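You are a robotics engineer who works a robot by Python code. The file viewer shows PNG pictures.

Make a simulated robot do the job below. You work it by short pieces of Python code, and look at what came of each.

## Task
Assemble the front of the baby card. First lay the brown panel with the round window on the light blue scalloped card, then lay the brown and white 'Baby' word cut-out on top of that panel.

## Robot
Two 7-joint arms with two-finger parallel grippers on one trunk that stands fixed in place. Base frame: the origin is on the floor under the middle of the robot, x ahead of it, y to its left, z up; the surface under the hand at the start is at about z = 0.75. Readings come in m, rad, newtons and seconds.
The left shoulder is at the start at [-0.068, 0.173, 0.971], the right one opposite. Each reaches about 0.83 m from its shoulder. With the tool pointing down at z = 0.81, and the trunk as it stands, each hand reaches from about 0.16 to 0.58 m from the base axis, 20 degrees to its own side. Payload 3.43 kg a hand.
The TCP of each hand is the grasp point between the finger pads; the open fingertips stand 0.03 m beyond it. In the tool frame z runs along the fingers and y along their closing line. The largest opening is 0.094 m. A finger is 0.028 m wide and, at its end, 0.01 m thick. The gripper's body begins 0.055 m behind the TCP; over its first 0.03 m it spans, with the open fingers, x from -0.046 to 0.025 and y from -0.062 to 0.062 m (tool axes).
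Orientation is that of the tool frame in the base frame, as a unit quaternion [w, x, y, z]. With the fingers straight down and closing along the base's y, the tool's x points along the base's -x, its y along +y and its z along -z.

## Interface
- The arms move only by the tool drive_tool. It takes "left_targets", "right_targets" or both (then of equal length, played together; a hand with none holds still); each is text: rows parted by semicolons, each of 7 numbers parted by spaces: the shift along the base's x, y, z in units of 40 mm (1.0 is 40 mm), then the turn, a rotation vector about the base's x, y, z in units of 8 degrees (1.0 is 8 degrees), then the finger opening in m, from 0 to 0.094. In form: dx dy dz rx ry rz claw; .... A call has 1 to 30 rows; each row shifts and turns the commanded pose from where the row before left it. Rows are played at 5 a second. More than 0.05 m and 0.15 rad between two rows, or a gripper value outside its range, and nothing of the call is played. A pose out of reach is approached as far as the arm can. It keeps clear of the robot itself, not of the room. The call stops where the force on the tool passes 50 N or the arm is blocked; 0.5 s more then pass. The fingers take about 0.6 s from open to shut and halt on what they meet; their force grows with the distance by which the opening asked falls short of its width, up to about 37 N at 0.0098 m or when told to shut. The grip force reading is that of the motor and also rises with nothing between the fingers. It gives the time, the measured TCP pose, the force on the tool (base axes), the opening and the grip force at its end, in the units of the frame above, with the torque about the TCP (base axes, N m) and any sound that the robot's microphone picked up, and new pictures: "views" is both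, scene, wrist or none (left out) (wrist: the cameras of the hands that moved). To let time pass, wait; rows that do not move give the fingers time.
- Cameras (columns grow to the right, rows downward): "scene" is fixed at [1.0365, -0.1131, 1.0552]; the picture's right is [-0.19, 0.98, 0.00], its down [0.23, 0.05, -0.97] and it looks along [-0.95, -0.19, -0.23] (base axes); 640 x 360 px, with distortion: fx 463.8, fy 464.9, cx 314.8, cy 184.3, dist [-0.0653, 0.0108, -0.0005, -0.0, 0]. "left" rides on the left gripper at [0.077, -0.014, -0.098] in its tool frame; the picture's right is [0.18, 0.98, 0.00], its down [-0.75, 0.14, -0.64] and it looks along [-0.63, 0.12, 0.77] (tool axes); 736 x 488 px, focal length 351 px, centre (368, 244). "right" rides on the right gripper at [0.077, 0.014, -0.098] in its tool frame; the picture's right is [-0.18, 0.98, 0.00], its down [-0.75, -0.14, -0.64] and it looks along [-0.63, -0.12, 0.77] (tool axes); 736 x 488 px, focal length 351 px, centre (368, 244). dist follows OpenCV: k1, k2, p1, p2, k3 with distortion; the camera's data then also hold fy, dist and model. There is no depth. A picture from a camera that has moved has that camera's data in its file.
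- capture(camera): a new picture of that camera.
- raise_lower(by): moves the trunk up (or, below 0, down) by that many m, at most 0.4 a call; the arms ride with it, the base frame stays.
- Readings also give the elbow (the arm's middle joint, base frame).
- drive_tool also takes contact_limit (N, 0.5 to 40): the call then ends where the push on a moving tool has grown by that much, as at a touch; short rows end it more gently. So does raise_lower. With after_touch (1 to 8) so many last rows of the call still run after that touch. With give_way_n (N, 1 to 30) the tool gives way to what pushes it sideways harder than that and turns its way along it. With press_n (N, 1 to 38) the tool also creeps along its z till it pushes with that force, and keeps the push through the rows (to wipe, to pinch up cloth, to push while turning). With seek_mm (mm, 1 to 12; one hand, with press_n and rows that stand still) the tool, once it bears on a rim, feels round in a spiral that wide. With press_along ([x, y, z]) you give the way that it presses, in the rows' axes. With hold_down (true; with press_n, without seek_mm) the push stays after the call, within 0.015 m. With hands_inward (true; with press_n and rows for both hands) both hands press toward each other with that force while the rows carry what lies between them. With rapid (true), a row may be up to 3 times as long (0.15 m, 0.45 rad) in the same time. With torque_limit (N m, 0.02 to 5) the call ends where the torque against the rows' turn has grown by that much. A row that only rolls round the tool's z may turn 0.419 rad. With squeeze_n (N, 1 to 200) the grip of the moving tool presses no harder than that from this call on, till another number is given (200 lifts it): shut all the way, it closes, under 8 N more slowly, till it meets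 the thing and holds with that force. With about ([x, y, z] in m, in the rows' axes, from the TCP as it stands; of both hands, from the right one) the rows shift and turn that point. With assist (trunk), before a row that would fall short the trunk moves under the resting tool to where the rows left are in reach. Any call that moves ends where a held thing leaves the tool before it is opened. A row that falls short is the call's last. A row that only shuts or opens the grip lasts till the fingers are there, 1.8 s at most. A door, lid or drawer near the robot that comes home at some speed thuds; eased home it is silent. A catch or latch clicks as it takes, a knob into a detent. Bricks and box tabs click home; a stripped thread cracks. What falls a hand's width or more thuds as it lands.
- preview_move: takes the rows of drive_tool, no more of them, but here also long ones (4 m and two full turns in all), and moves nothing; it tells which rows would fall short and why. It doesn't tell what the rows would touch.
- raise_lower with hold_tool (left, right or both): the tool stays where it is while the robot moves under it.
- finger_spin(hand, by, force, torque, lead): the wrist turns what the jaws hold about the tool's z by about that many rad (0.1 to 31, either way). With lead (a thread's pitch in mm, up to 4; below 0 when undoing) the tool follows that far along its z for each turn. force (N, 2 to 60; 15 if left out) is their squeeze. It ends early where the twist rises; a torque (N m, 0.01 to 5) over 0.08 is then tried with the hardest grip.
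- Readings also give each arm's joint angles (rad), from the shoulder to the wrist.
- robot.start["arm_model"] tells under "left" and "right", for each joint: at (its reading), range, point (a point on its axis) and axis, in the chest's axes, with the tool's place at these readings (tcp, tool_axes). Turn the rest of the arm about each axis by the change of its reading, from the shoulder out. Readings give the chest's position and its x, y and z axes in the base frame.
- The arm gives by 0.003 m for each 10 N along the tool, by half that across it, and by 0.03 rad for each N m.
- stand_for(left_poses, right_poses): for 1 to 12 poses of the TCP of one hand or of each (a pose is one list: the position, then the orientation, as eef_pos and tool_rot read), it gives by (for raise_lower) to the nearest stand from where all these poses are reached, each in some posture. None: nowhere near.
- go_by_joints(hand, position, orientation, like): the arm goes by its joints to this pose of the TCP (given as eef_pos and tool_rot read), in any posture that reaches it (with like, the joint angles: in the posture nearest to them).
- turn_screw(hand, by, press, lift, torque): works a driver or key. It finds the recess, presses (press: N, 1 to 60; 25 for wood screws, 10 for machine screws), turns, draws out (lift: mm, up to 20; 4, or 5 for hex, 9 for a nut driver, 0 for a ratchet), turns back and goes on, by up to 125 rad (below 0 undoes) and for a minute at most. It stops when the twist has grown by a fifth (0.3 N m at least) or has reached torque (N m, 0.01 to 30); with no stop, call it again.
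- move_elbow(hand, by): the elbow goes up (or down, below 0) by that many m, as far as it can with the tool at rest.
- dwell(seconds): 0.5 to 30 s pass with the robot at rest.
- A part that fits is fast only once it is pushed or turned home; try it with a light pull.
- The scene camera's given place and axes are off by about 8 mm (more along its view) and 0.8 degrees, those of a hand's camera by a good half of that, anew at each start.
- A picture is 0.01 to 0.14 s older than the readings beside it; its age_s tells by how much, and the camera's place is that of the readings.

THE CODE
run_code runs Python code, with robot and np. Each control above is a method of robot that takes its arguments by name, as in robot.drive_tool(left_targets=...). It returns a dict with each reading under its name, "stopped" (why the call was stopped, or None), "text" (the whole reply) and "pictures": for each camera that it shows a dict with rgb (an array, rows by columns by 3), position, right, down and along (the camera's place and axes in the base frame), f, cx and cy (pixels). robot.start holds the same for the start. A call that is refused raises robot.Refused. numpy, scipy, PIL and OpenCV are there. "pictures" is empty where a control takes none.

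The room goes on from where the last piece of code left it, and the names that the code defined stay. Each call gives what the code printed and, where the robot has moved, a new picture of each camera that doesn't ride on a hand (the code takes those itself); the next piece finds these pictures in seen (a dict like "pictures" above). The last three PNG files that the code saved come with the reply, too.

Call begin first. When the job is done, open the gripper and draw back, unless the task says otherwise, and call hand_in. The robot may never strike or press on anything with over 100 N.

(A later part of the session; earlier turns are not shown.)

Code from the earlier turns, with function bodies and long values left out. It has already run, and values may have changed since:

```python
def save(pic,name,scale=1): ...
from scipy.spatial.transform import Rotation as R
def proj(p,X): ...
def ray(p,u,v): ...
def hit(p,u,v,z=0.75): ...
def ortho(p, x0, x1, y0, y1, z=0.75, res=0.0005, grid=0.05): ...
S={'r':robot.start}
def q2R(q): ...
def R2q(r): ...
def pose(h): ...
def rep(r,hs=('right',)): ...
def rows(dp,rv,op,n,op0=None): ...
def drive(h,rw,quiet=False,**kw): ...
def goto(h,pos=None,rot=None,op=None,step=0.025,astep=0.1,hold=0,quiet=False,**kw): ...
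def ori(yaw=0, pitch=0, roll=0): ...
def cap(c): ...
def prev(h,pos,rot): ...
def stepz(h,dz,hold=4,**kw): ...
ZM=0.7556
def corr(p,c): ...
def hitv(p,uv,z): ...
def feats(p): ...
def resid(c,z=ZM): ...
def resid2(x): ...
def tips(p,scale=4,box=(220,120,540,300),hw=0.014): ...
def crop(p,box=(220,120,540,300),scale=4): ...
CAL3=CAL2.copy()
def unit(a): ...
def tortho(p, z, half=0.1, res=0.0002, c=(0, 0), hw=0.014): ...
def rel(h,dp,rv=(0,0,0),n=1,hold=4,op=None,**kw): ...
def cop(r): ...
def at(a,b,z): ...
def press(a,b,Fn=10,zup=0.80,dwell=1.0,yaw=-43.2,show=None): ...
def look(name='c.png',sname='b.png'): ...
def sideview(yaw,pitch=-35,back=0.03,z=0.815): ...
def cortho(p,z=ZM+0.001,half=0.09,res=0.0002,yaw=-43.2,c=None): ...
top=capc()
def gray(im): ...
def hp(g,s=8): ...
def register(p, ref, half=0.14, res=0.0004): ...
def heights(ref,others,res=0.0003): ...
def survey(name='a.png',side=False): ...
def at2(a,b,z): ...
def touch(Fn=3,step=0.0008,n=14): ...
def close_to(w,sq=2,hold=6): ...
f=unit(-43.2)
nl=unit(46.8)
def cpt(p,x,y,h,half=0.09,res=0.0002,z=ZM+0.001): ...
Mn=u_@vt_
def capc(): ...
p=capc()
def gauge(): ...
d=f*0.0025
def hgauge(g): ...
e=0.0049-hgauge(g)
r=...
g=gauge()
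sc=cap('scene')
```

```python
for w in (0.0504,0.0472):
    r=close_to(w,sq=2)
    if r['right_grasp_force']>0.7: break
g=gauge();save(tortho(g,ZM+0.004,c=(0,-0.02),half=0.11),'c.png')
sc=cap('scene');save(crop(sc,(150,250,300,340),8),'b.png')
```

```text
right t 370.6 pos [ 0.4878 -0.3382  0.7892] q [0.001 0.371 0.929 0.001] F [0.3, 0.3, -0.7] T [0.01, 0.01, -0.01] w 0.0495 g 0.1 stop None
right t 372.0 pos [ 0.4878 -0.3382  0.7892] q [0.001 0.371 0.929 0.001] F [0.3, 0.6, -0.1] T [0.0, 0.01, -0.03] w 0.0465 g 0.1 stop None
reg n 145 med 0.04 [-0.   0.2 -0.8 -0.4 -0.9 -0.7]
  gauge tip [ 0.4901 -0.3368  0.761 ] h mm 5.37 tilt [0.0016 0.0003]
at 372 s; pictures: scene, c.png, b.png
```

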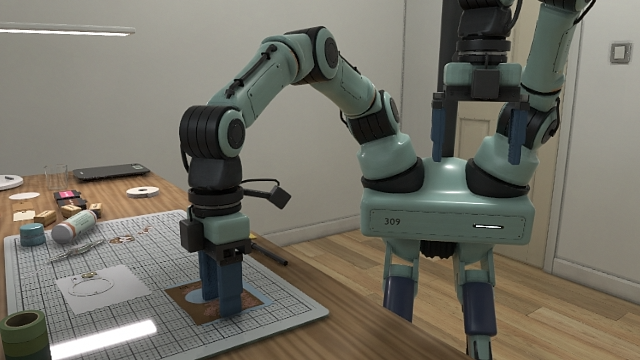

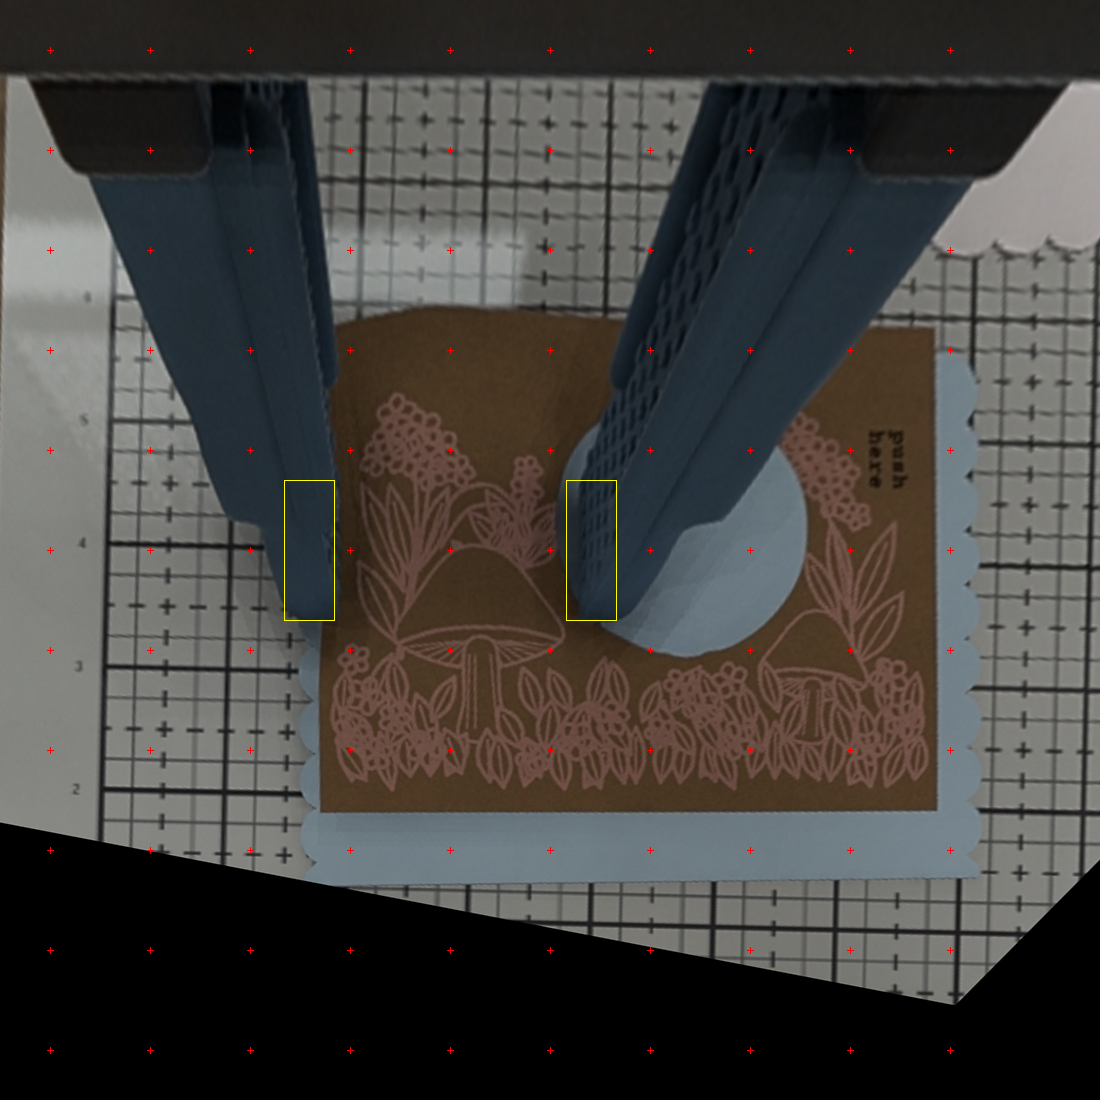

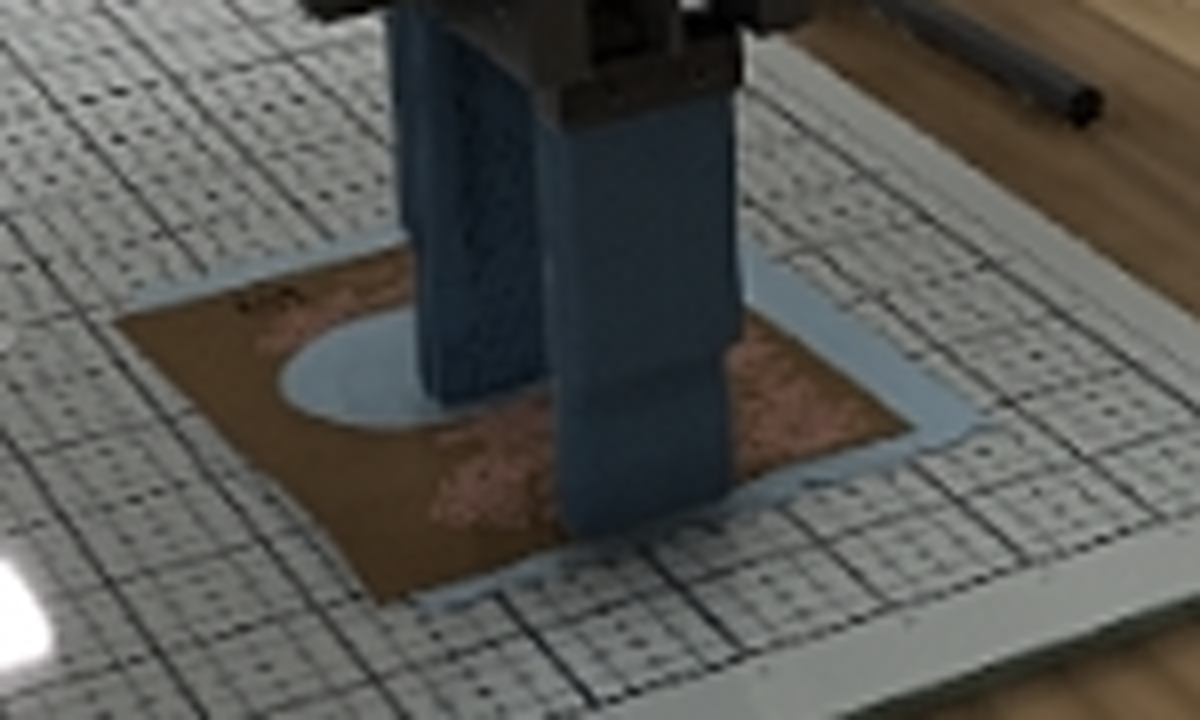

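```python
r=rel('right',[0,0,0.03],n=8,hold=0)
t,a=survey('b.png')
```

```text
right t 374.0 pos [ 0.4886 -0.3376  0.8213] q [0.001 0.371 0.929 0.001] F [-0.1, 0.6, -0.2] T [0.01, 0.01, 0.03] w 0.0465 g 0.1 stop None
reg n 305 med 0.02 [-0.2 -0.1 -0.4 -1.4  1.5  1. ]
reg n 277 med 0.05 [ 1.   0.2 -1.4 -2.  -0.6 -1.3]
at 380 s; pictures: scene, b.png, c.png
```

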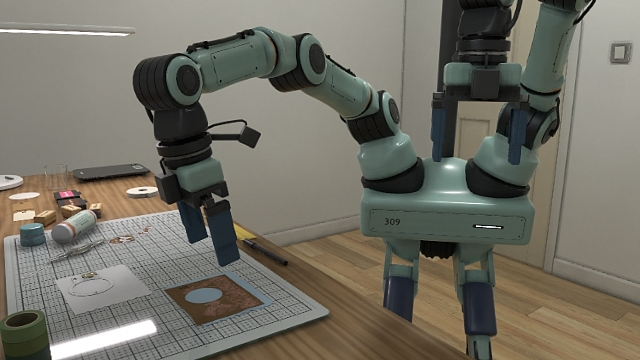

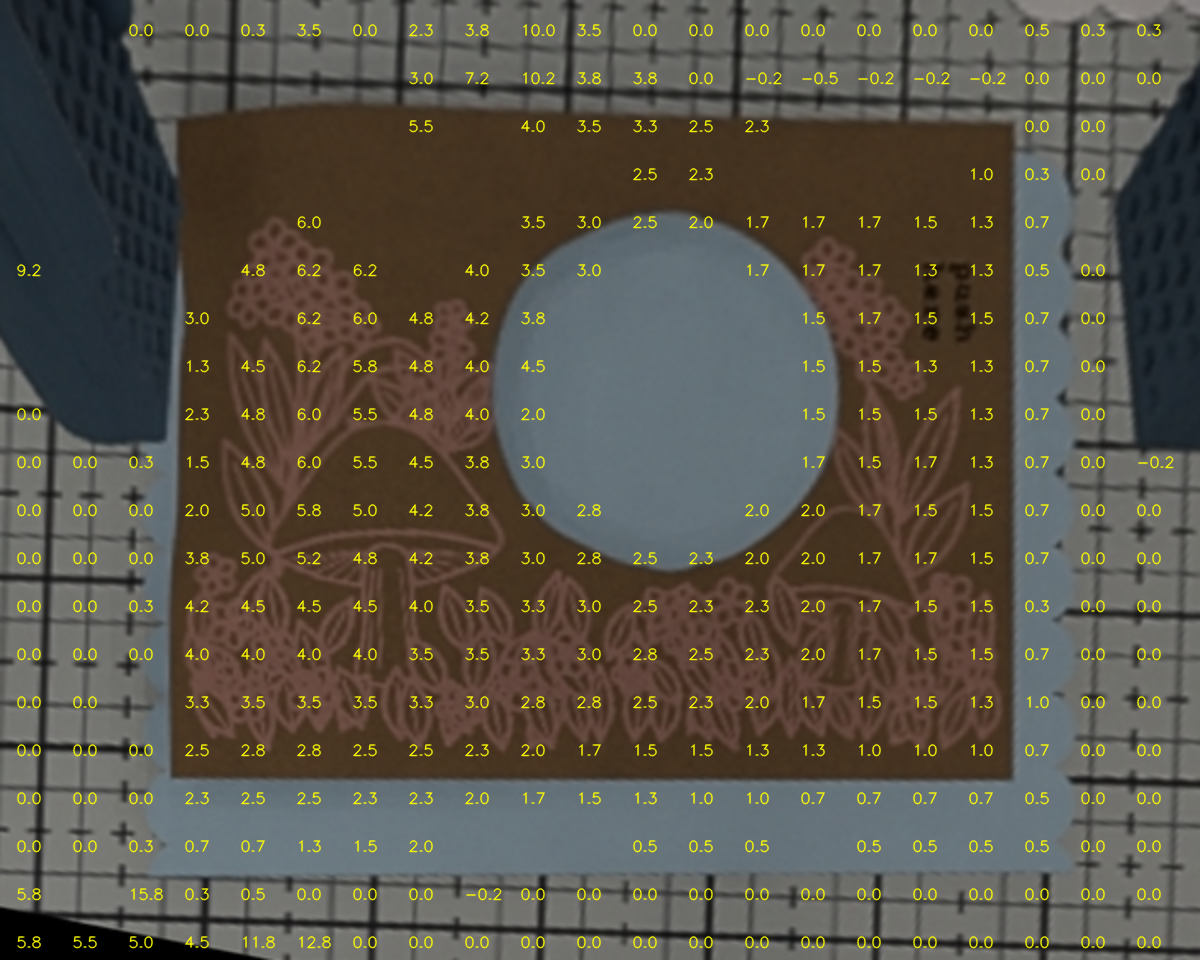

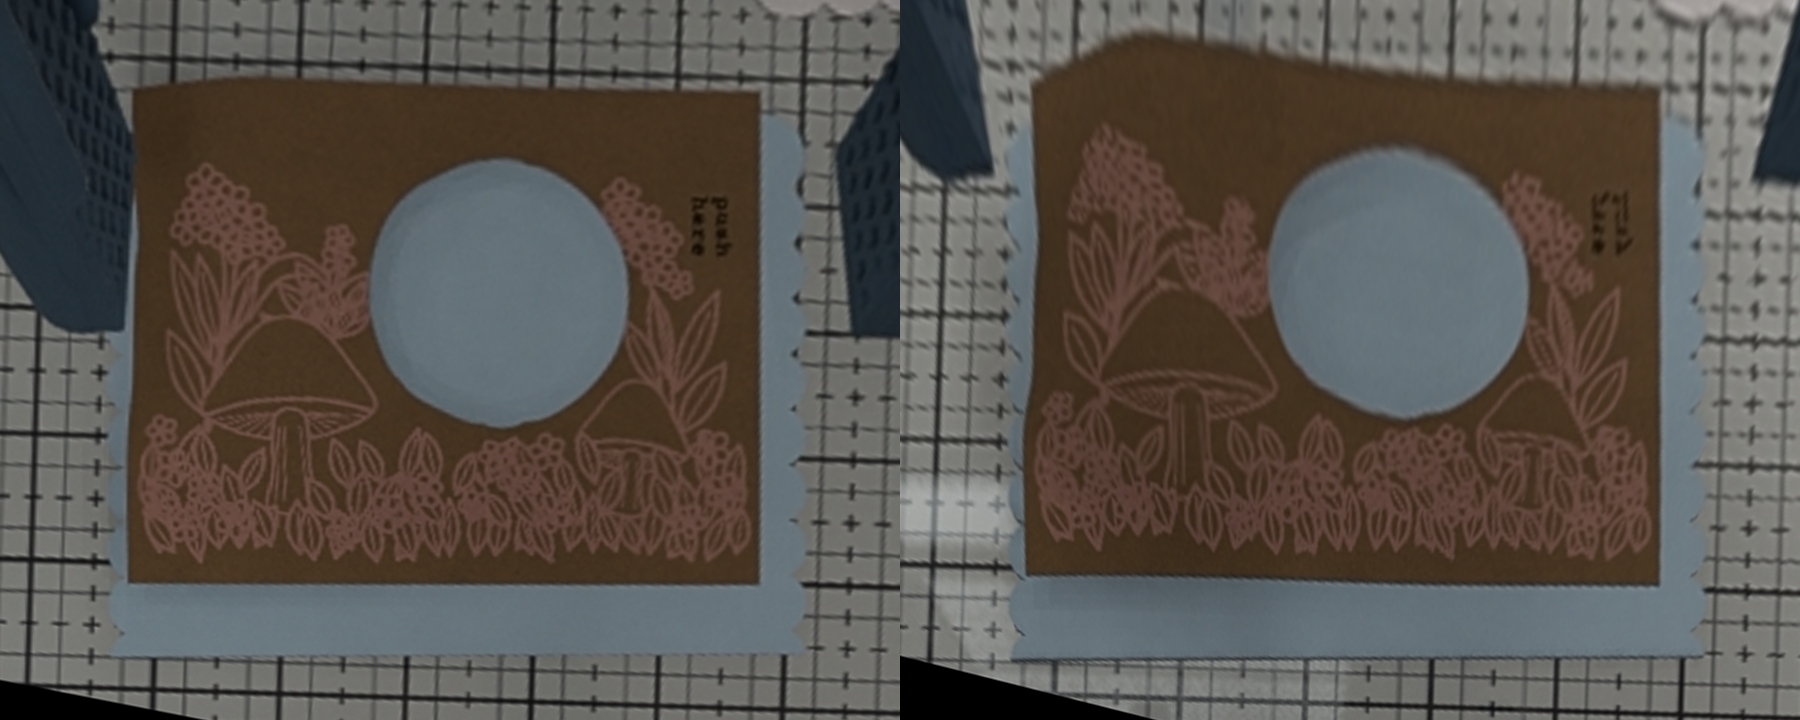

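```python
wl=cpt(t,370,292,0.0035);el=cpt(t,135,292,0.002)
G=(wl-nl*0.004+el)/2-f*0.003;print(G,np.linalg.norm(wl-el))
goto('right',[G[0],G[1],0.81],ori(-43.5),op=0.064,hold=3,quiet=True)
r=goto('right',[G[0],G[1],0.794],ori(-43.5),step=0.005,hold=4,quiet=True)
def settle_h(target,tol=0.0003,n=6):
    for i in range(n):
        g=gauge();e=target-hgauge(g)
        if abs(e)<tol: break
        stepz('right',e*(0.85 if abs(e)>0.001 else 1.0),hold=5,quiet=True)
    return g
g=settle_h(0.0040)
save(tortho(g,ZM+0.003,c=(0,-0.02),half=0.11),'a.png')
for w in (0.058,0.0548,0.0516,0.0484):
    r=close_to(w,sq=2)
    if r['right_grasp_force']>0.7: break
g=gauge();save(tortho(g,ZM+0.003,c=(0,-0.02),half=0.11),'c.png')
```

```text
[ 0.49204524 -0.33891261] 0.046825856283335014
reg n 146 med 0.03 [-0.9 -1.4  0.8  0.7 -0.  -1.1]
  gauge tip [ 0.4938 -0.339   0.764 ] h mm 8.41 tilt [0.0047 0.003 ]
reg n 137 med 0.03 [-0.8 -0.3 -1.3 -0.3 -1.1 -1.5]
  gauge tip [ 0.4936 -0.3388  0.7592] h mm 3.60 tilt [0.0041 0.0029]
reg n 138 med 0.03 [-0.2  0.8  0.7 -1.5 -1.2 -1.1]
  gauge tip [ 0.4937 -0.3389  0.7602] h mm 4.64 tilt [0.0044 0.0028]
reg n 138 med 0.03 [-0.2  0.8  0.7 -1.6 -1.2 -1.2]
  gauge tip [ 0.4937 -0.3388  0.7602] h mm 4.62 tilt [0.0044 0.0028]
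reg n 138 med 0.03 [-0.2  0.8  0.7 -1.6 -1.2 -1.1]
  gauge tip [ 0.4937 -0.3388  0.7602] h mm 4.62 tilt [0.0044 0.0028]
reg n 138 med 0.04 [ 0.1 -0.6 -1.5 -1.2  1.9 -0.5]
  gauge tip [ 0.4937 -0.3388  0.7596] h mm 3.97 tilt [0.0043 0.0027]
right t 392.0 pos [ 0.492  -0.3393  0.7882] q [0.001 0.369 0.929 0.003] F [0.0, -0.4, -0.4] T [0.0, -0.04, 0.02] w 0.0577 g 0.1 stop None
right t 393.4 pos [ 0.492  -0.3393  0.7882] q [0.001 0.369 0.929 0.003] F [0.7, 0.1, 0.0] T [0.03, -0.02, 0.0] w 0.0545 g 0.1 stop None
right t 394.8 pos [ 0.4919 -0.3393  0.7883] q [0.002 0.369 0.93  0.003] F [-0.5, -0.1, -0.2] T [0.02, -0.02, -0.03] w 0.0506 g 0.8 stop None
reg n 133 med 0.03 [ 0.1 -0.6 -1.5 -1.1  1.9 -0.4]
  gauge tip [ 0.4937 -0.3388  0.7597] h mm 4.15 tilt [0.0046 0.0032]
at 395 s; pictures: scene, a.png, c.png
```

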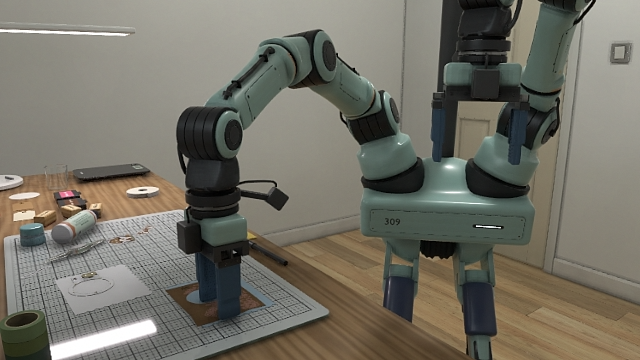

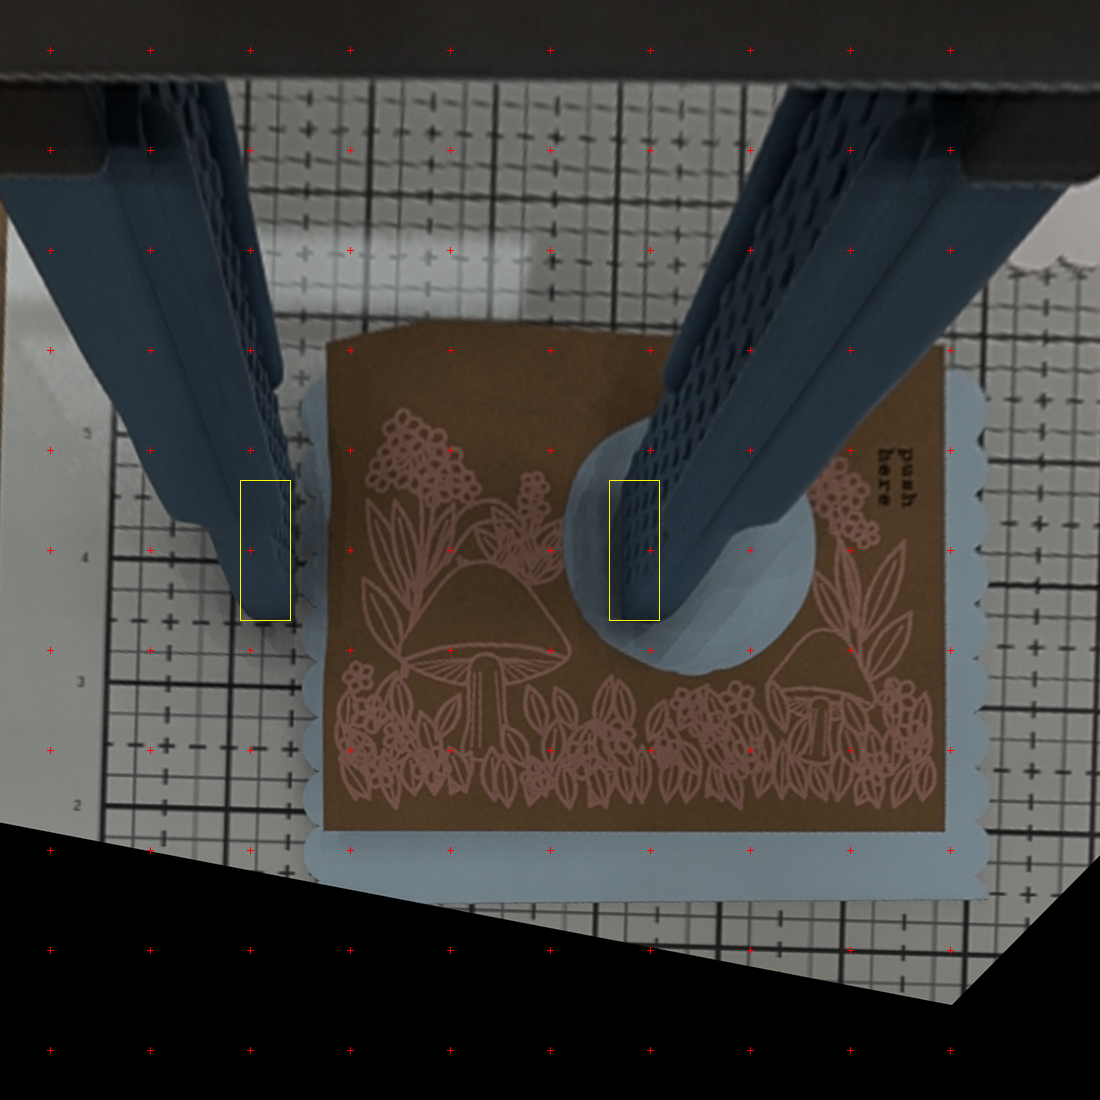

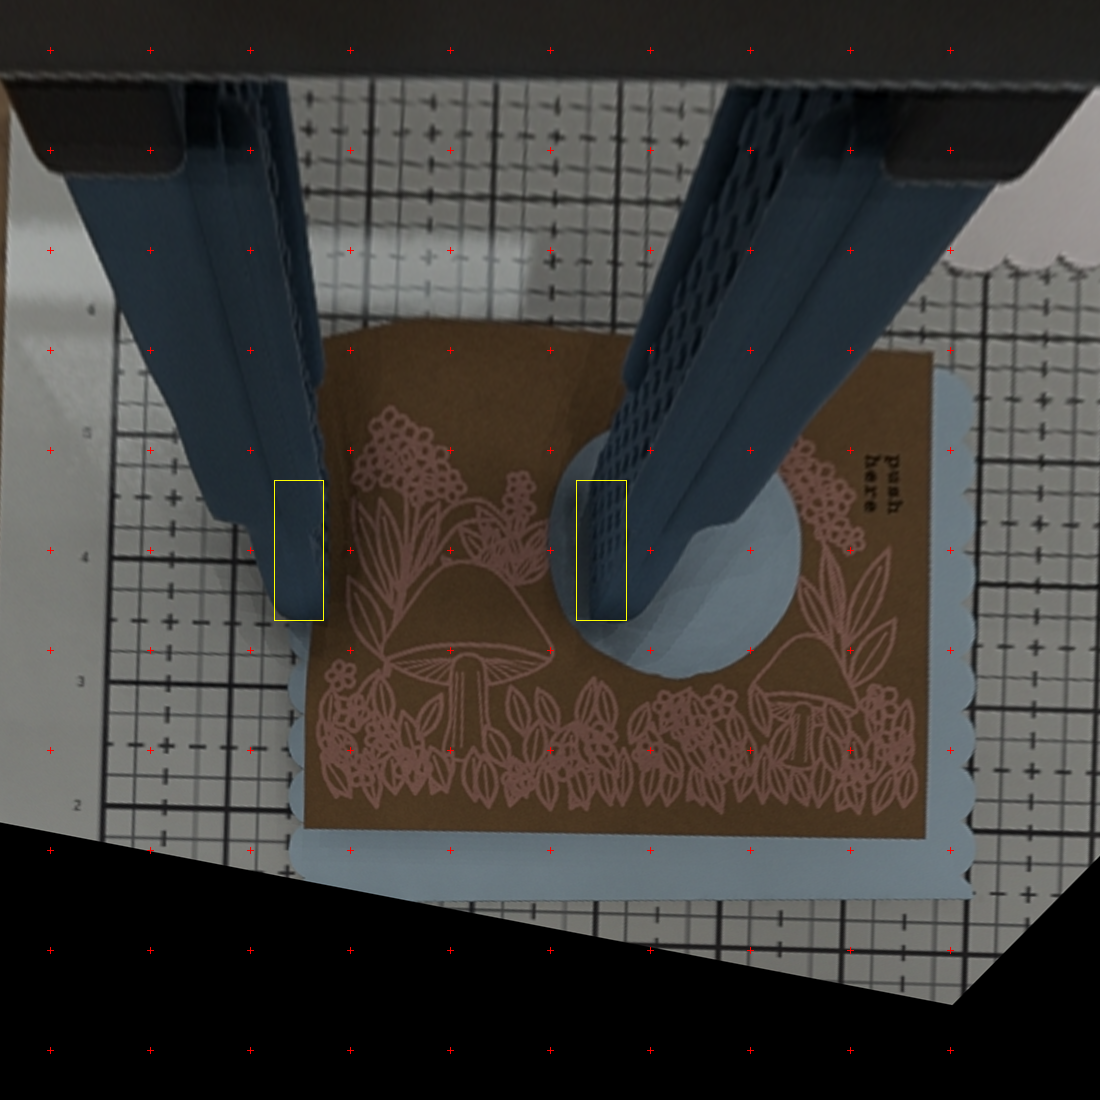

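```python
r=rel('right',[0,0,0.007],n=7,hold=3)
g=gauge();save(tortho(g,ZM+0.003,c=(0,-0.02),half=0.11),'c.png')
sc=cap('scene');save(crop(sc,(150,250,300,340),8),'b.png')
```

```text
right t 396.9 pos [ 0.4921 -0.3378  0.7935] q [0.001 0.369 0.929 0.002] F [-0.5, -0.2, 0.2] T [0.03, -0.01, -0.03] w 0.0509 g 0.0 stop None
reg n 143 med 0.04 [ 0.5  1.2 -0.3 -2.7 -1.2  0.1]
  gauge tip [ 0.4937 -0.338   0.766 ] h mm 10.37 tilt [0.0048 0.003 ]
at 397 s; pictures: scene, c.png, b.png
```

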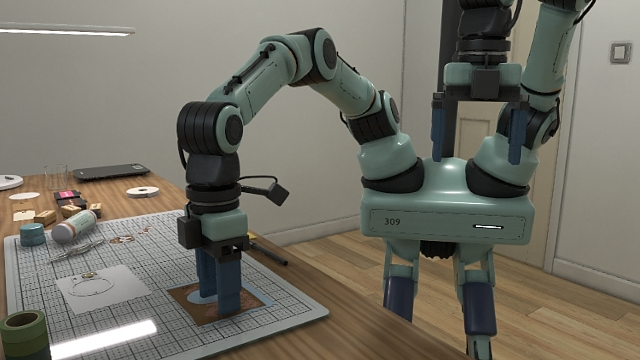

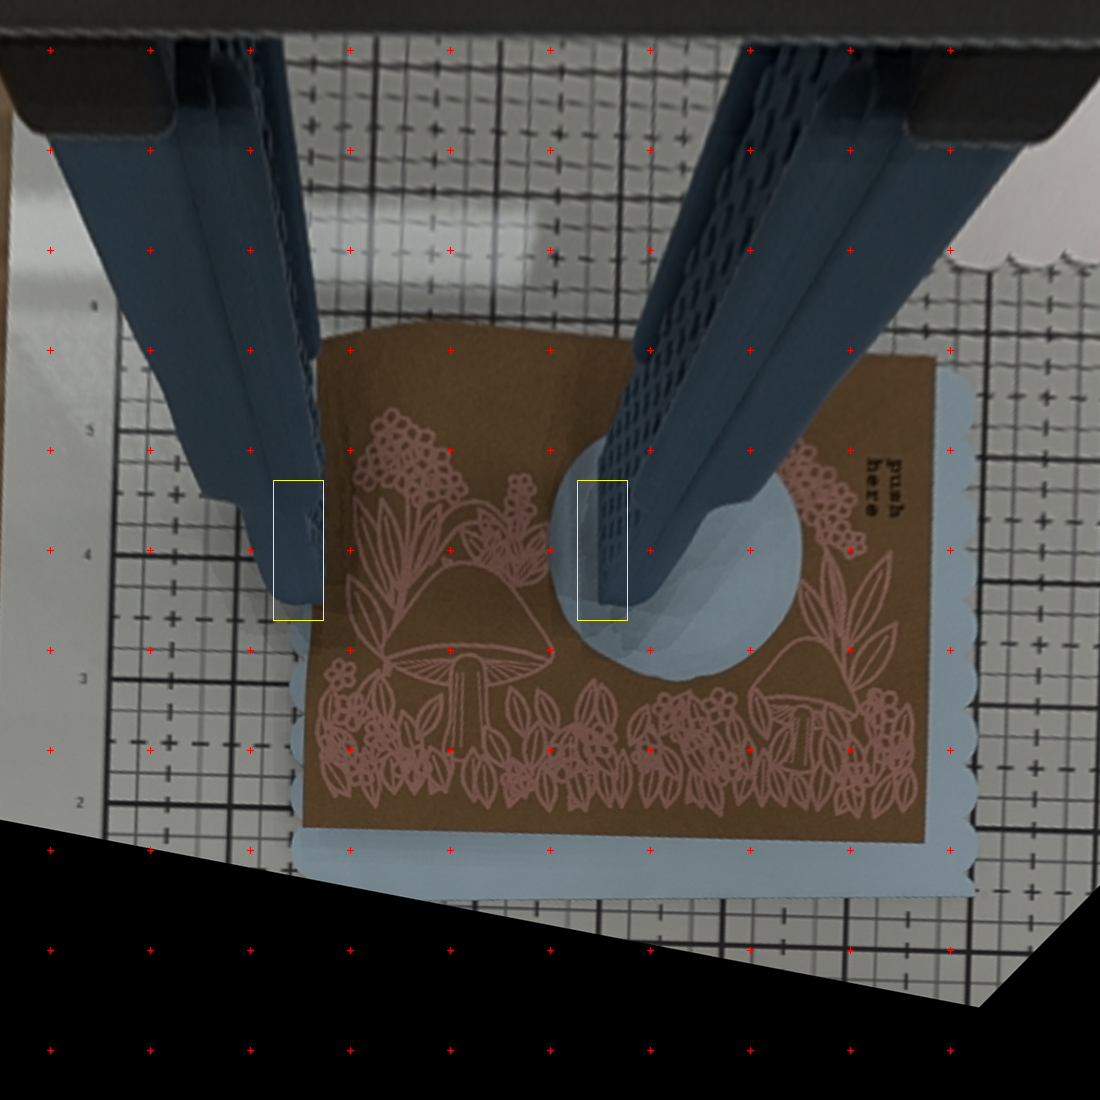

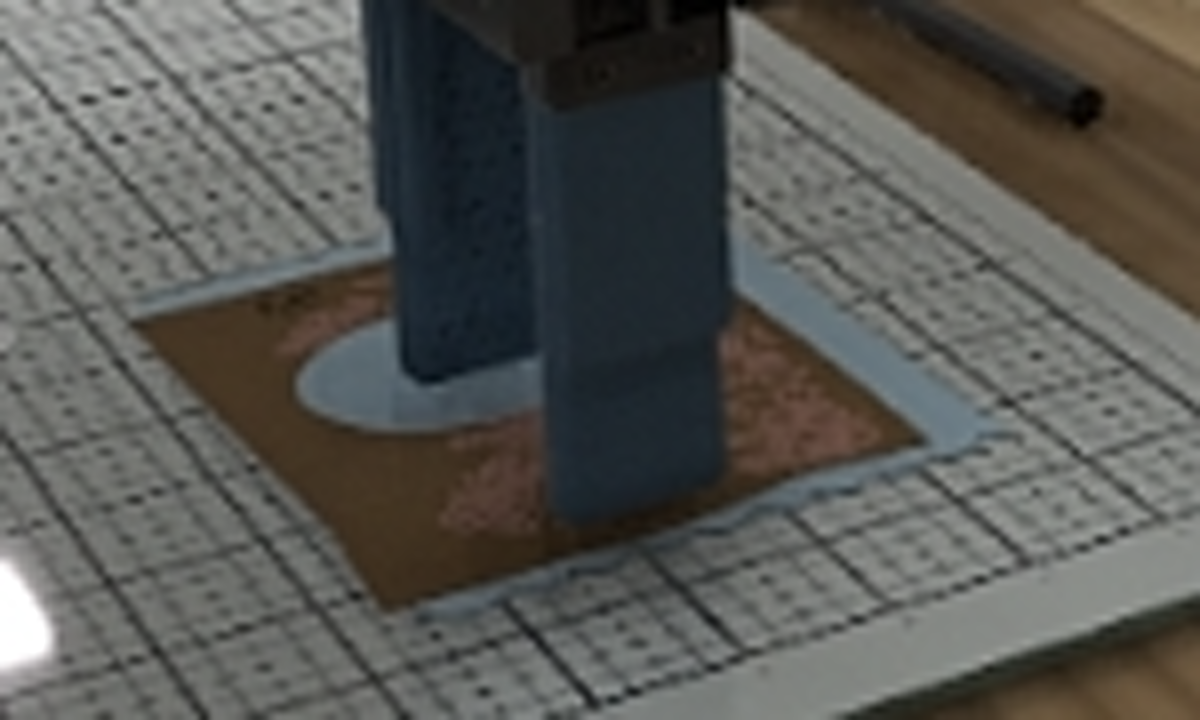

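```python
r=rel('right',[0,0,0.03],n=4,hold=0,quiet=True)
goto('right',at(0,-0.034,0.855),ori(-43.2,12),op=0.094,hold=4,quiet=True);t=register(capc(),top)
save(cortho(t),'c.png')
pin=cpt(t,200,625,0.001);print(pin)
for tilt in (-15,-25,-35,-45):
    o=ori(-43.2,tilt);z=o.apply([0,0,1])
    print(tilt,end=' ');prev('left',np.r_[pin,ZM+0.008]-z*0.03,o)
```

```text
reg n 313 med 0.02 [-0.4  0.1 -0.3 -3.1  0.7  1.3]
[ 0.45477257 -0.28653277]
-15 left hand would fall short: row 1 (row 1: the arm is stretched; short by 0.02 m and 0.035 rad; the last pose is in reach with the trunk moved by 0.05 m; with assist the robot looks for a place from which the rows are in reach)
-25 every row is in reach
-35 every row is in reach
-45 every row is in reach
at 400 s; pictures: scene, c.png
```

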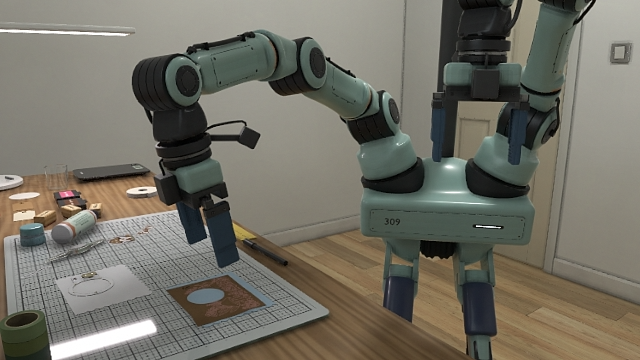

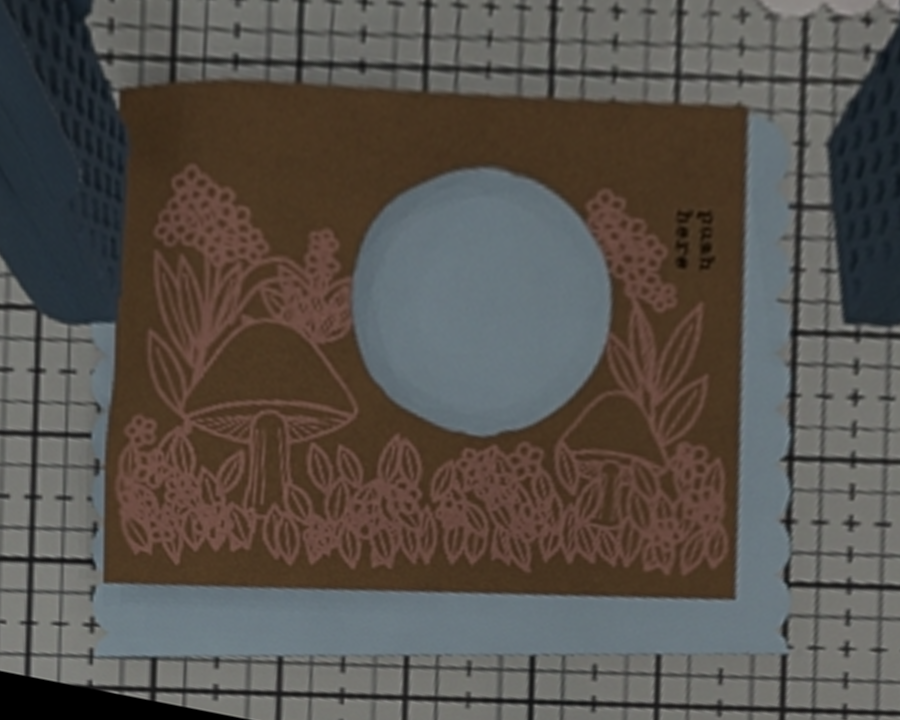

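```python
pin=cpt(t,260,633,0.001);print(pin)
wc_=cpt(t,482,302,0.0025);print(wc_)
goto('right',[wc_[0]-0.05,wc_[1]-0.10,0.87],ori(-43.2),quiet=True)
oL=ori(-43.2,-30)
def lpos(h): return np.r_[pin,ZM+h]-oL.apply([0.014,0,0.03])
goto('left',lpos(0.10),oL,op=0.03,quiet=True)
r=goto('left',lpos(0.04),oL,step=0.012,hold=2,quiet=True)
r=goto('left',lpos(0.012),oL,step=0.006,hold=4);print(r['left_elbow'])
pl=cap('left');save(np.rot90(pl['rgb'],2),'a.png',2)
sc=cap('scene');save(crop(sc,(150,220,330,340),7),'b.png')
```

```text
[ 0.44539166 -0.29418512]
[ 0.4630071  -0.37145583]
left t 407.9 pos [ 0.4414 -0.2935  0.7993] q [ 0.239  0.355  0.898 -0.098] F [0.7, 0.2, 0.5] T [0.01, -0.02, 0.0] w 0.0304 g 0.1 stop None
[0.1901, 0.0009, 1.063]
at 408 s; pictures: scene, a.png, b.png
```

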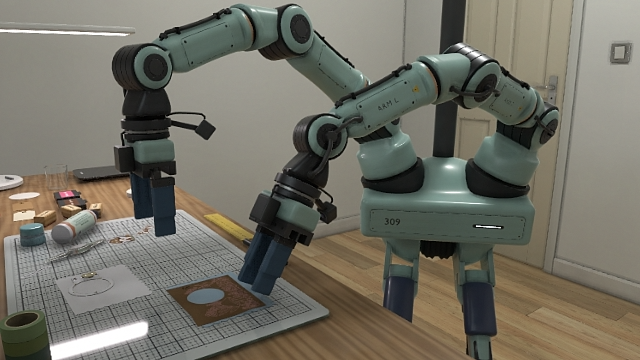

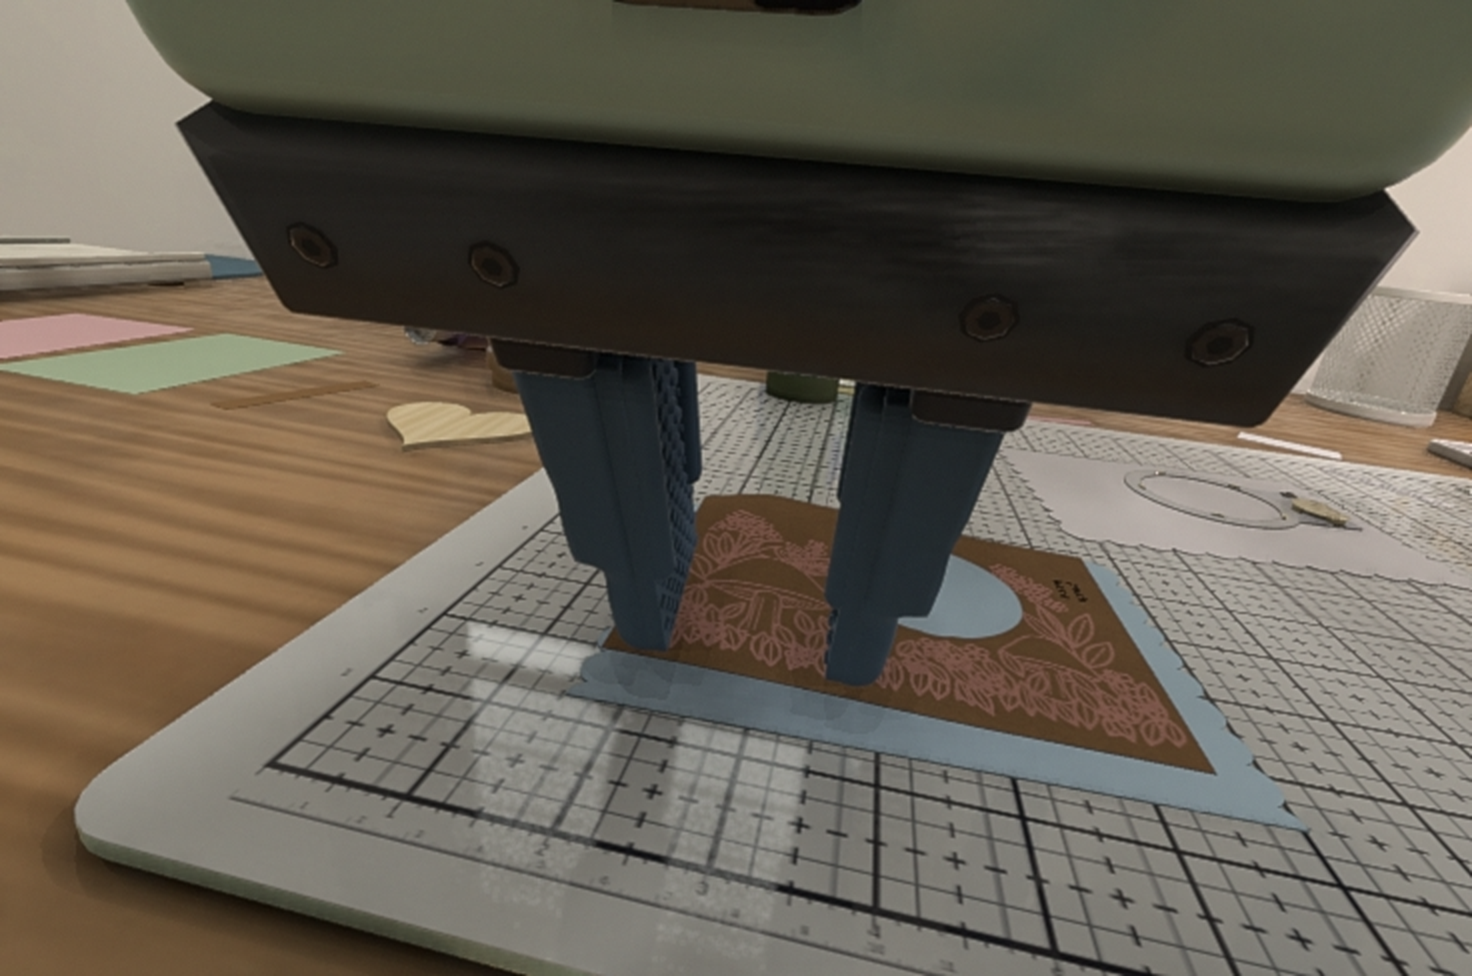

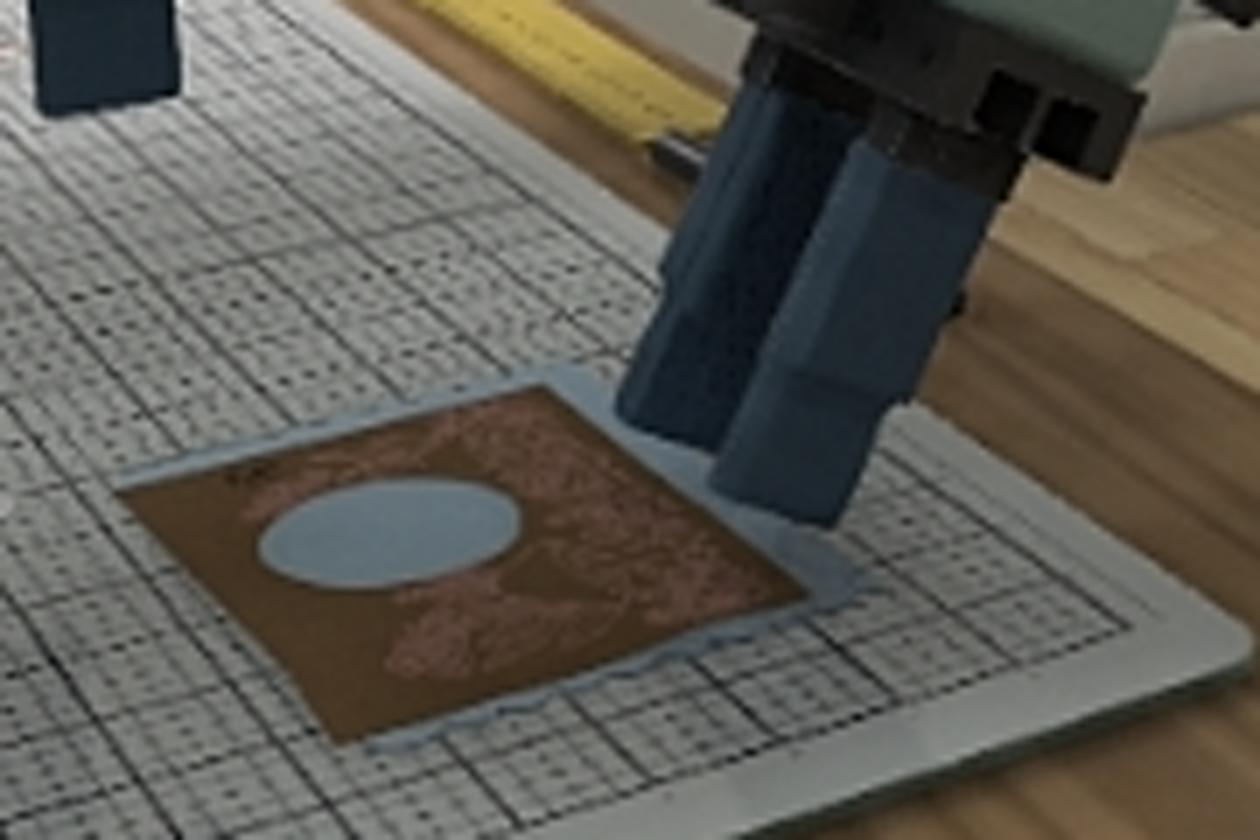

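```python
r=rel('left',[0,0,-0.007],n=4,hold=3)
for i in range(12):
    r=stepz('left',-0.0008,hold=4,quiet=True)
    if r['left_contact_force'][2]>3.5: break
r=robot.dwell(seconds=1);S['r']=r;rep(r,('left',))
pl=cap('left');save(np.rot90(pl['rgb'],2),'a.png',2)
sc=cap('scene');save(crop(sc,(150,220,330,340),7),'b.png')
```

```text
left t 409.4 pos [ 0.4418 -0.2951  0.7918] q [ 0.239  0.355  0.898 -0.098] F [0.6, -0.4, -0.9] T [-0.05, 0.01, 0.03] w 0.0304 g 0.0 stop None
left t 420.3 pos [ 0.4436 -0.2951  0.789 ] q [ 0.24   0.355  0.898 -0.097] F [-0.4, 0.0, 6.1] T [0.05, -0.04, 0.02] w 0.0304 g 0.1 stop None
at 420 s; pictures: scene, a.png, b.png
```

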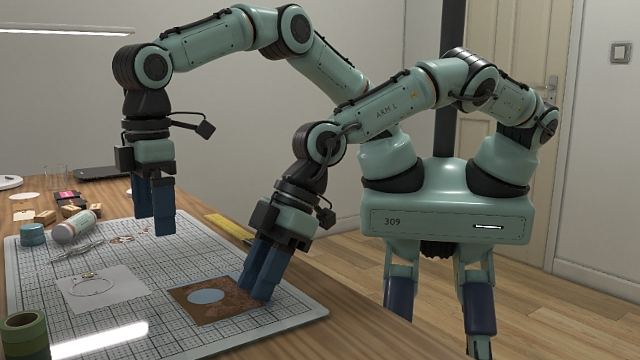

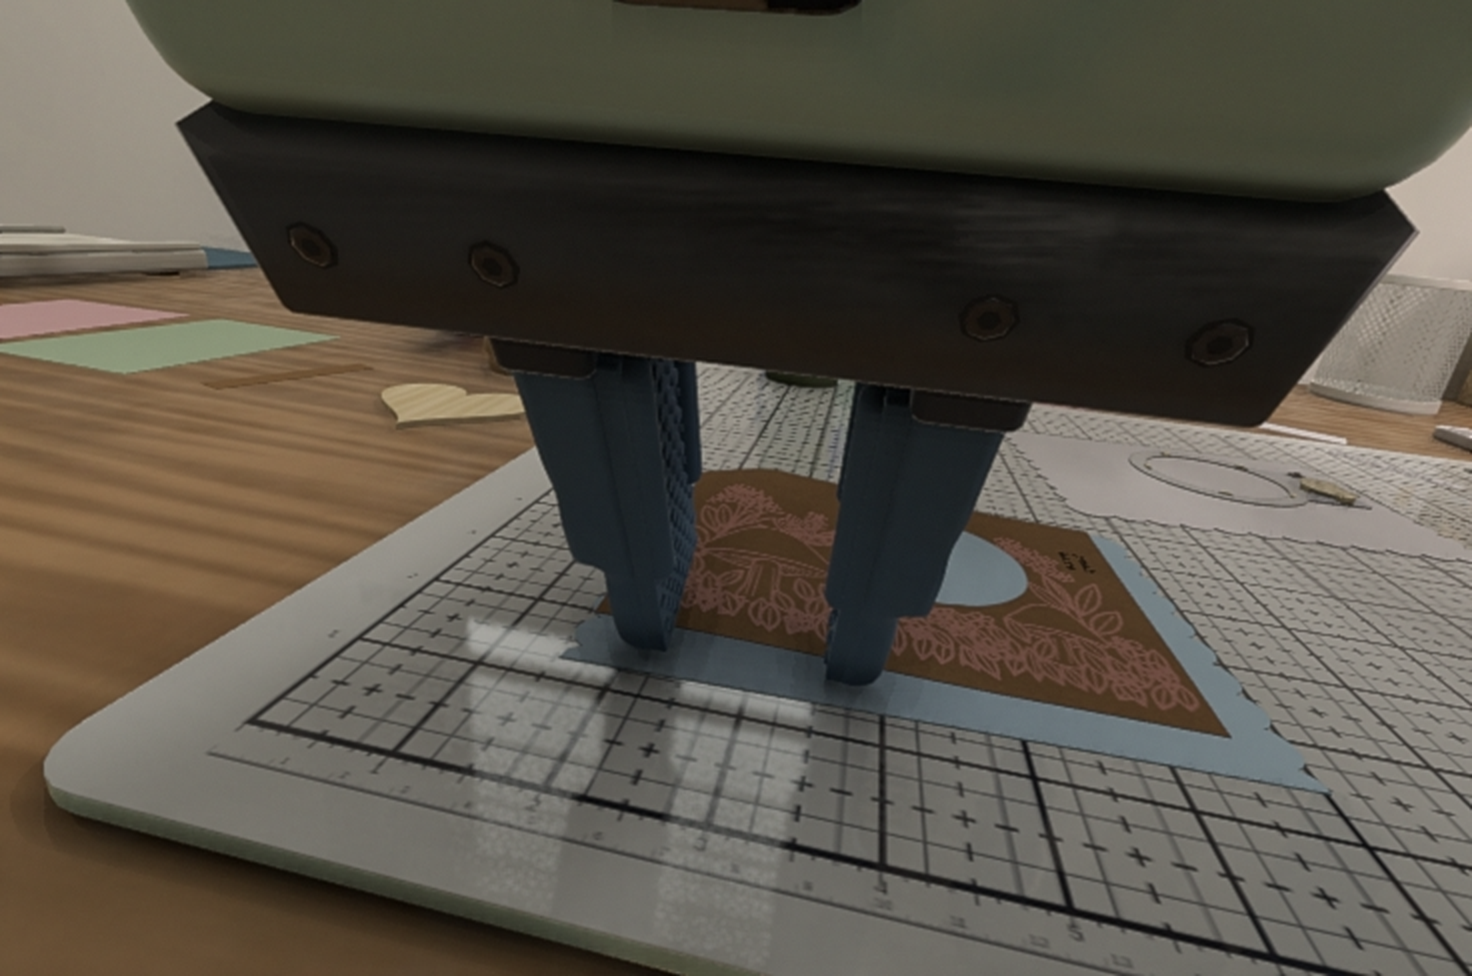

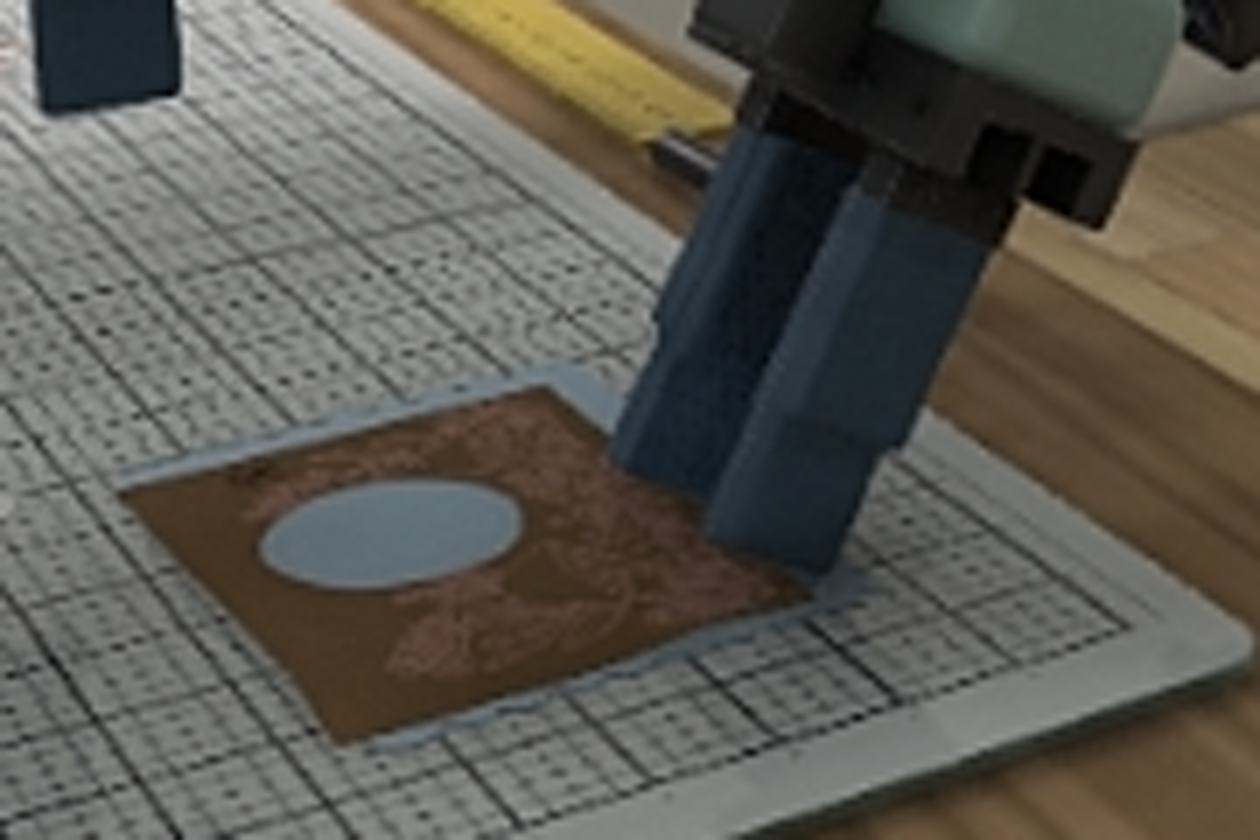

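```python
dq=cpt(t,665,205,0.0015);print(dq)
prev('right',[dq[0],dq[1],0.787],ori(46.8))
q=dq-nl*0.05+f*0.01
goto('right',[q[0],q[1],0.86],ori(46.8),op=0.003,quiet=True)
goto('right',[q[0],q[1],0.815],ori(46.8),step=0.01,quiet=True)
r=goto('right',[dq[0],dq[1],0.797],ori(46.8),step=0.005,hold=4);rep(r,('left',))
p=capc();save(tortho(p,ZM+0.0015,c=(0.02,0.02),half=0.1),'c.png')
```

```text
[ 0.45228642 -0.41159553]
every row is in reach
right t 429.2 pos [ 0.451  -0.4103  0.7967] q [-0.001 -0.397  0.918  0.   ] F [-0.7, 0.3, 0.1] T [0.0, 0.02, 0.02] w 0.0037 g 0.0 stop None
left t 429.2 pos [ 0.4435 -0.2951  0.789 ] q [ 0.24   0.355  0.898 -0.097] F [0.4, -0.7, 3.8] T [0.02, 0.0, -0.02] w 0.0304 g 0.1 stop None
at 429 s; pictures: scene, c.png
```

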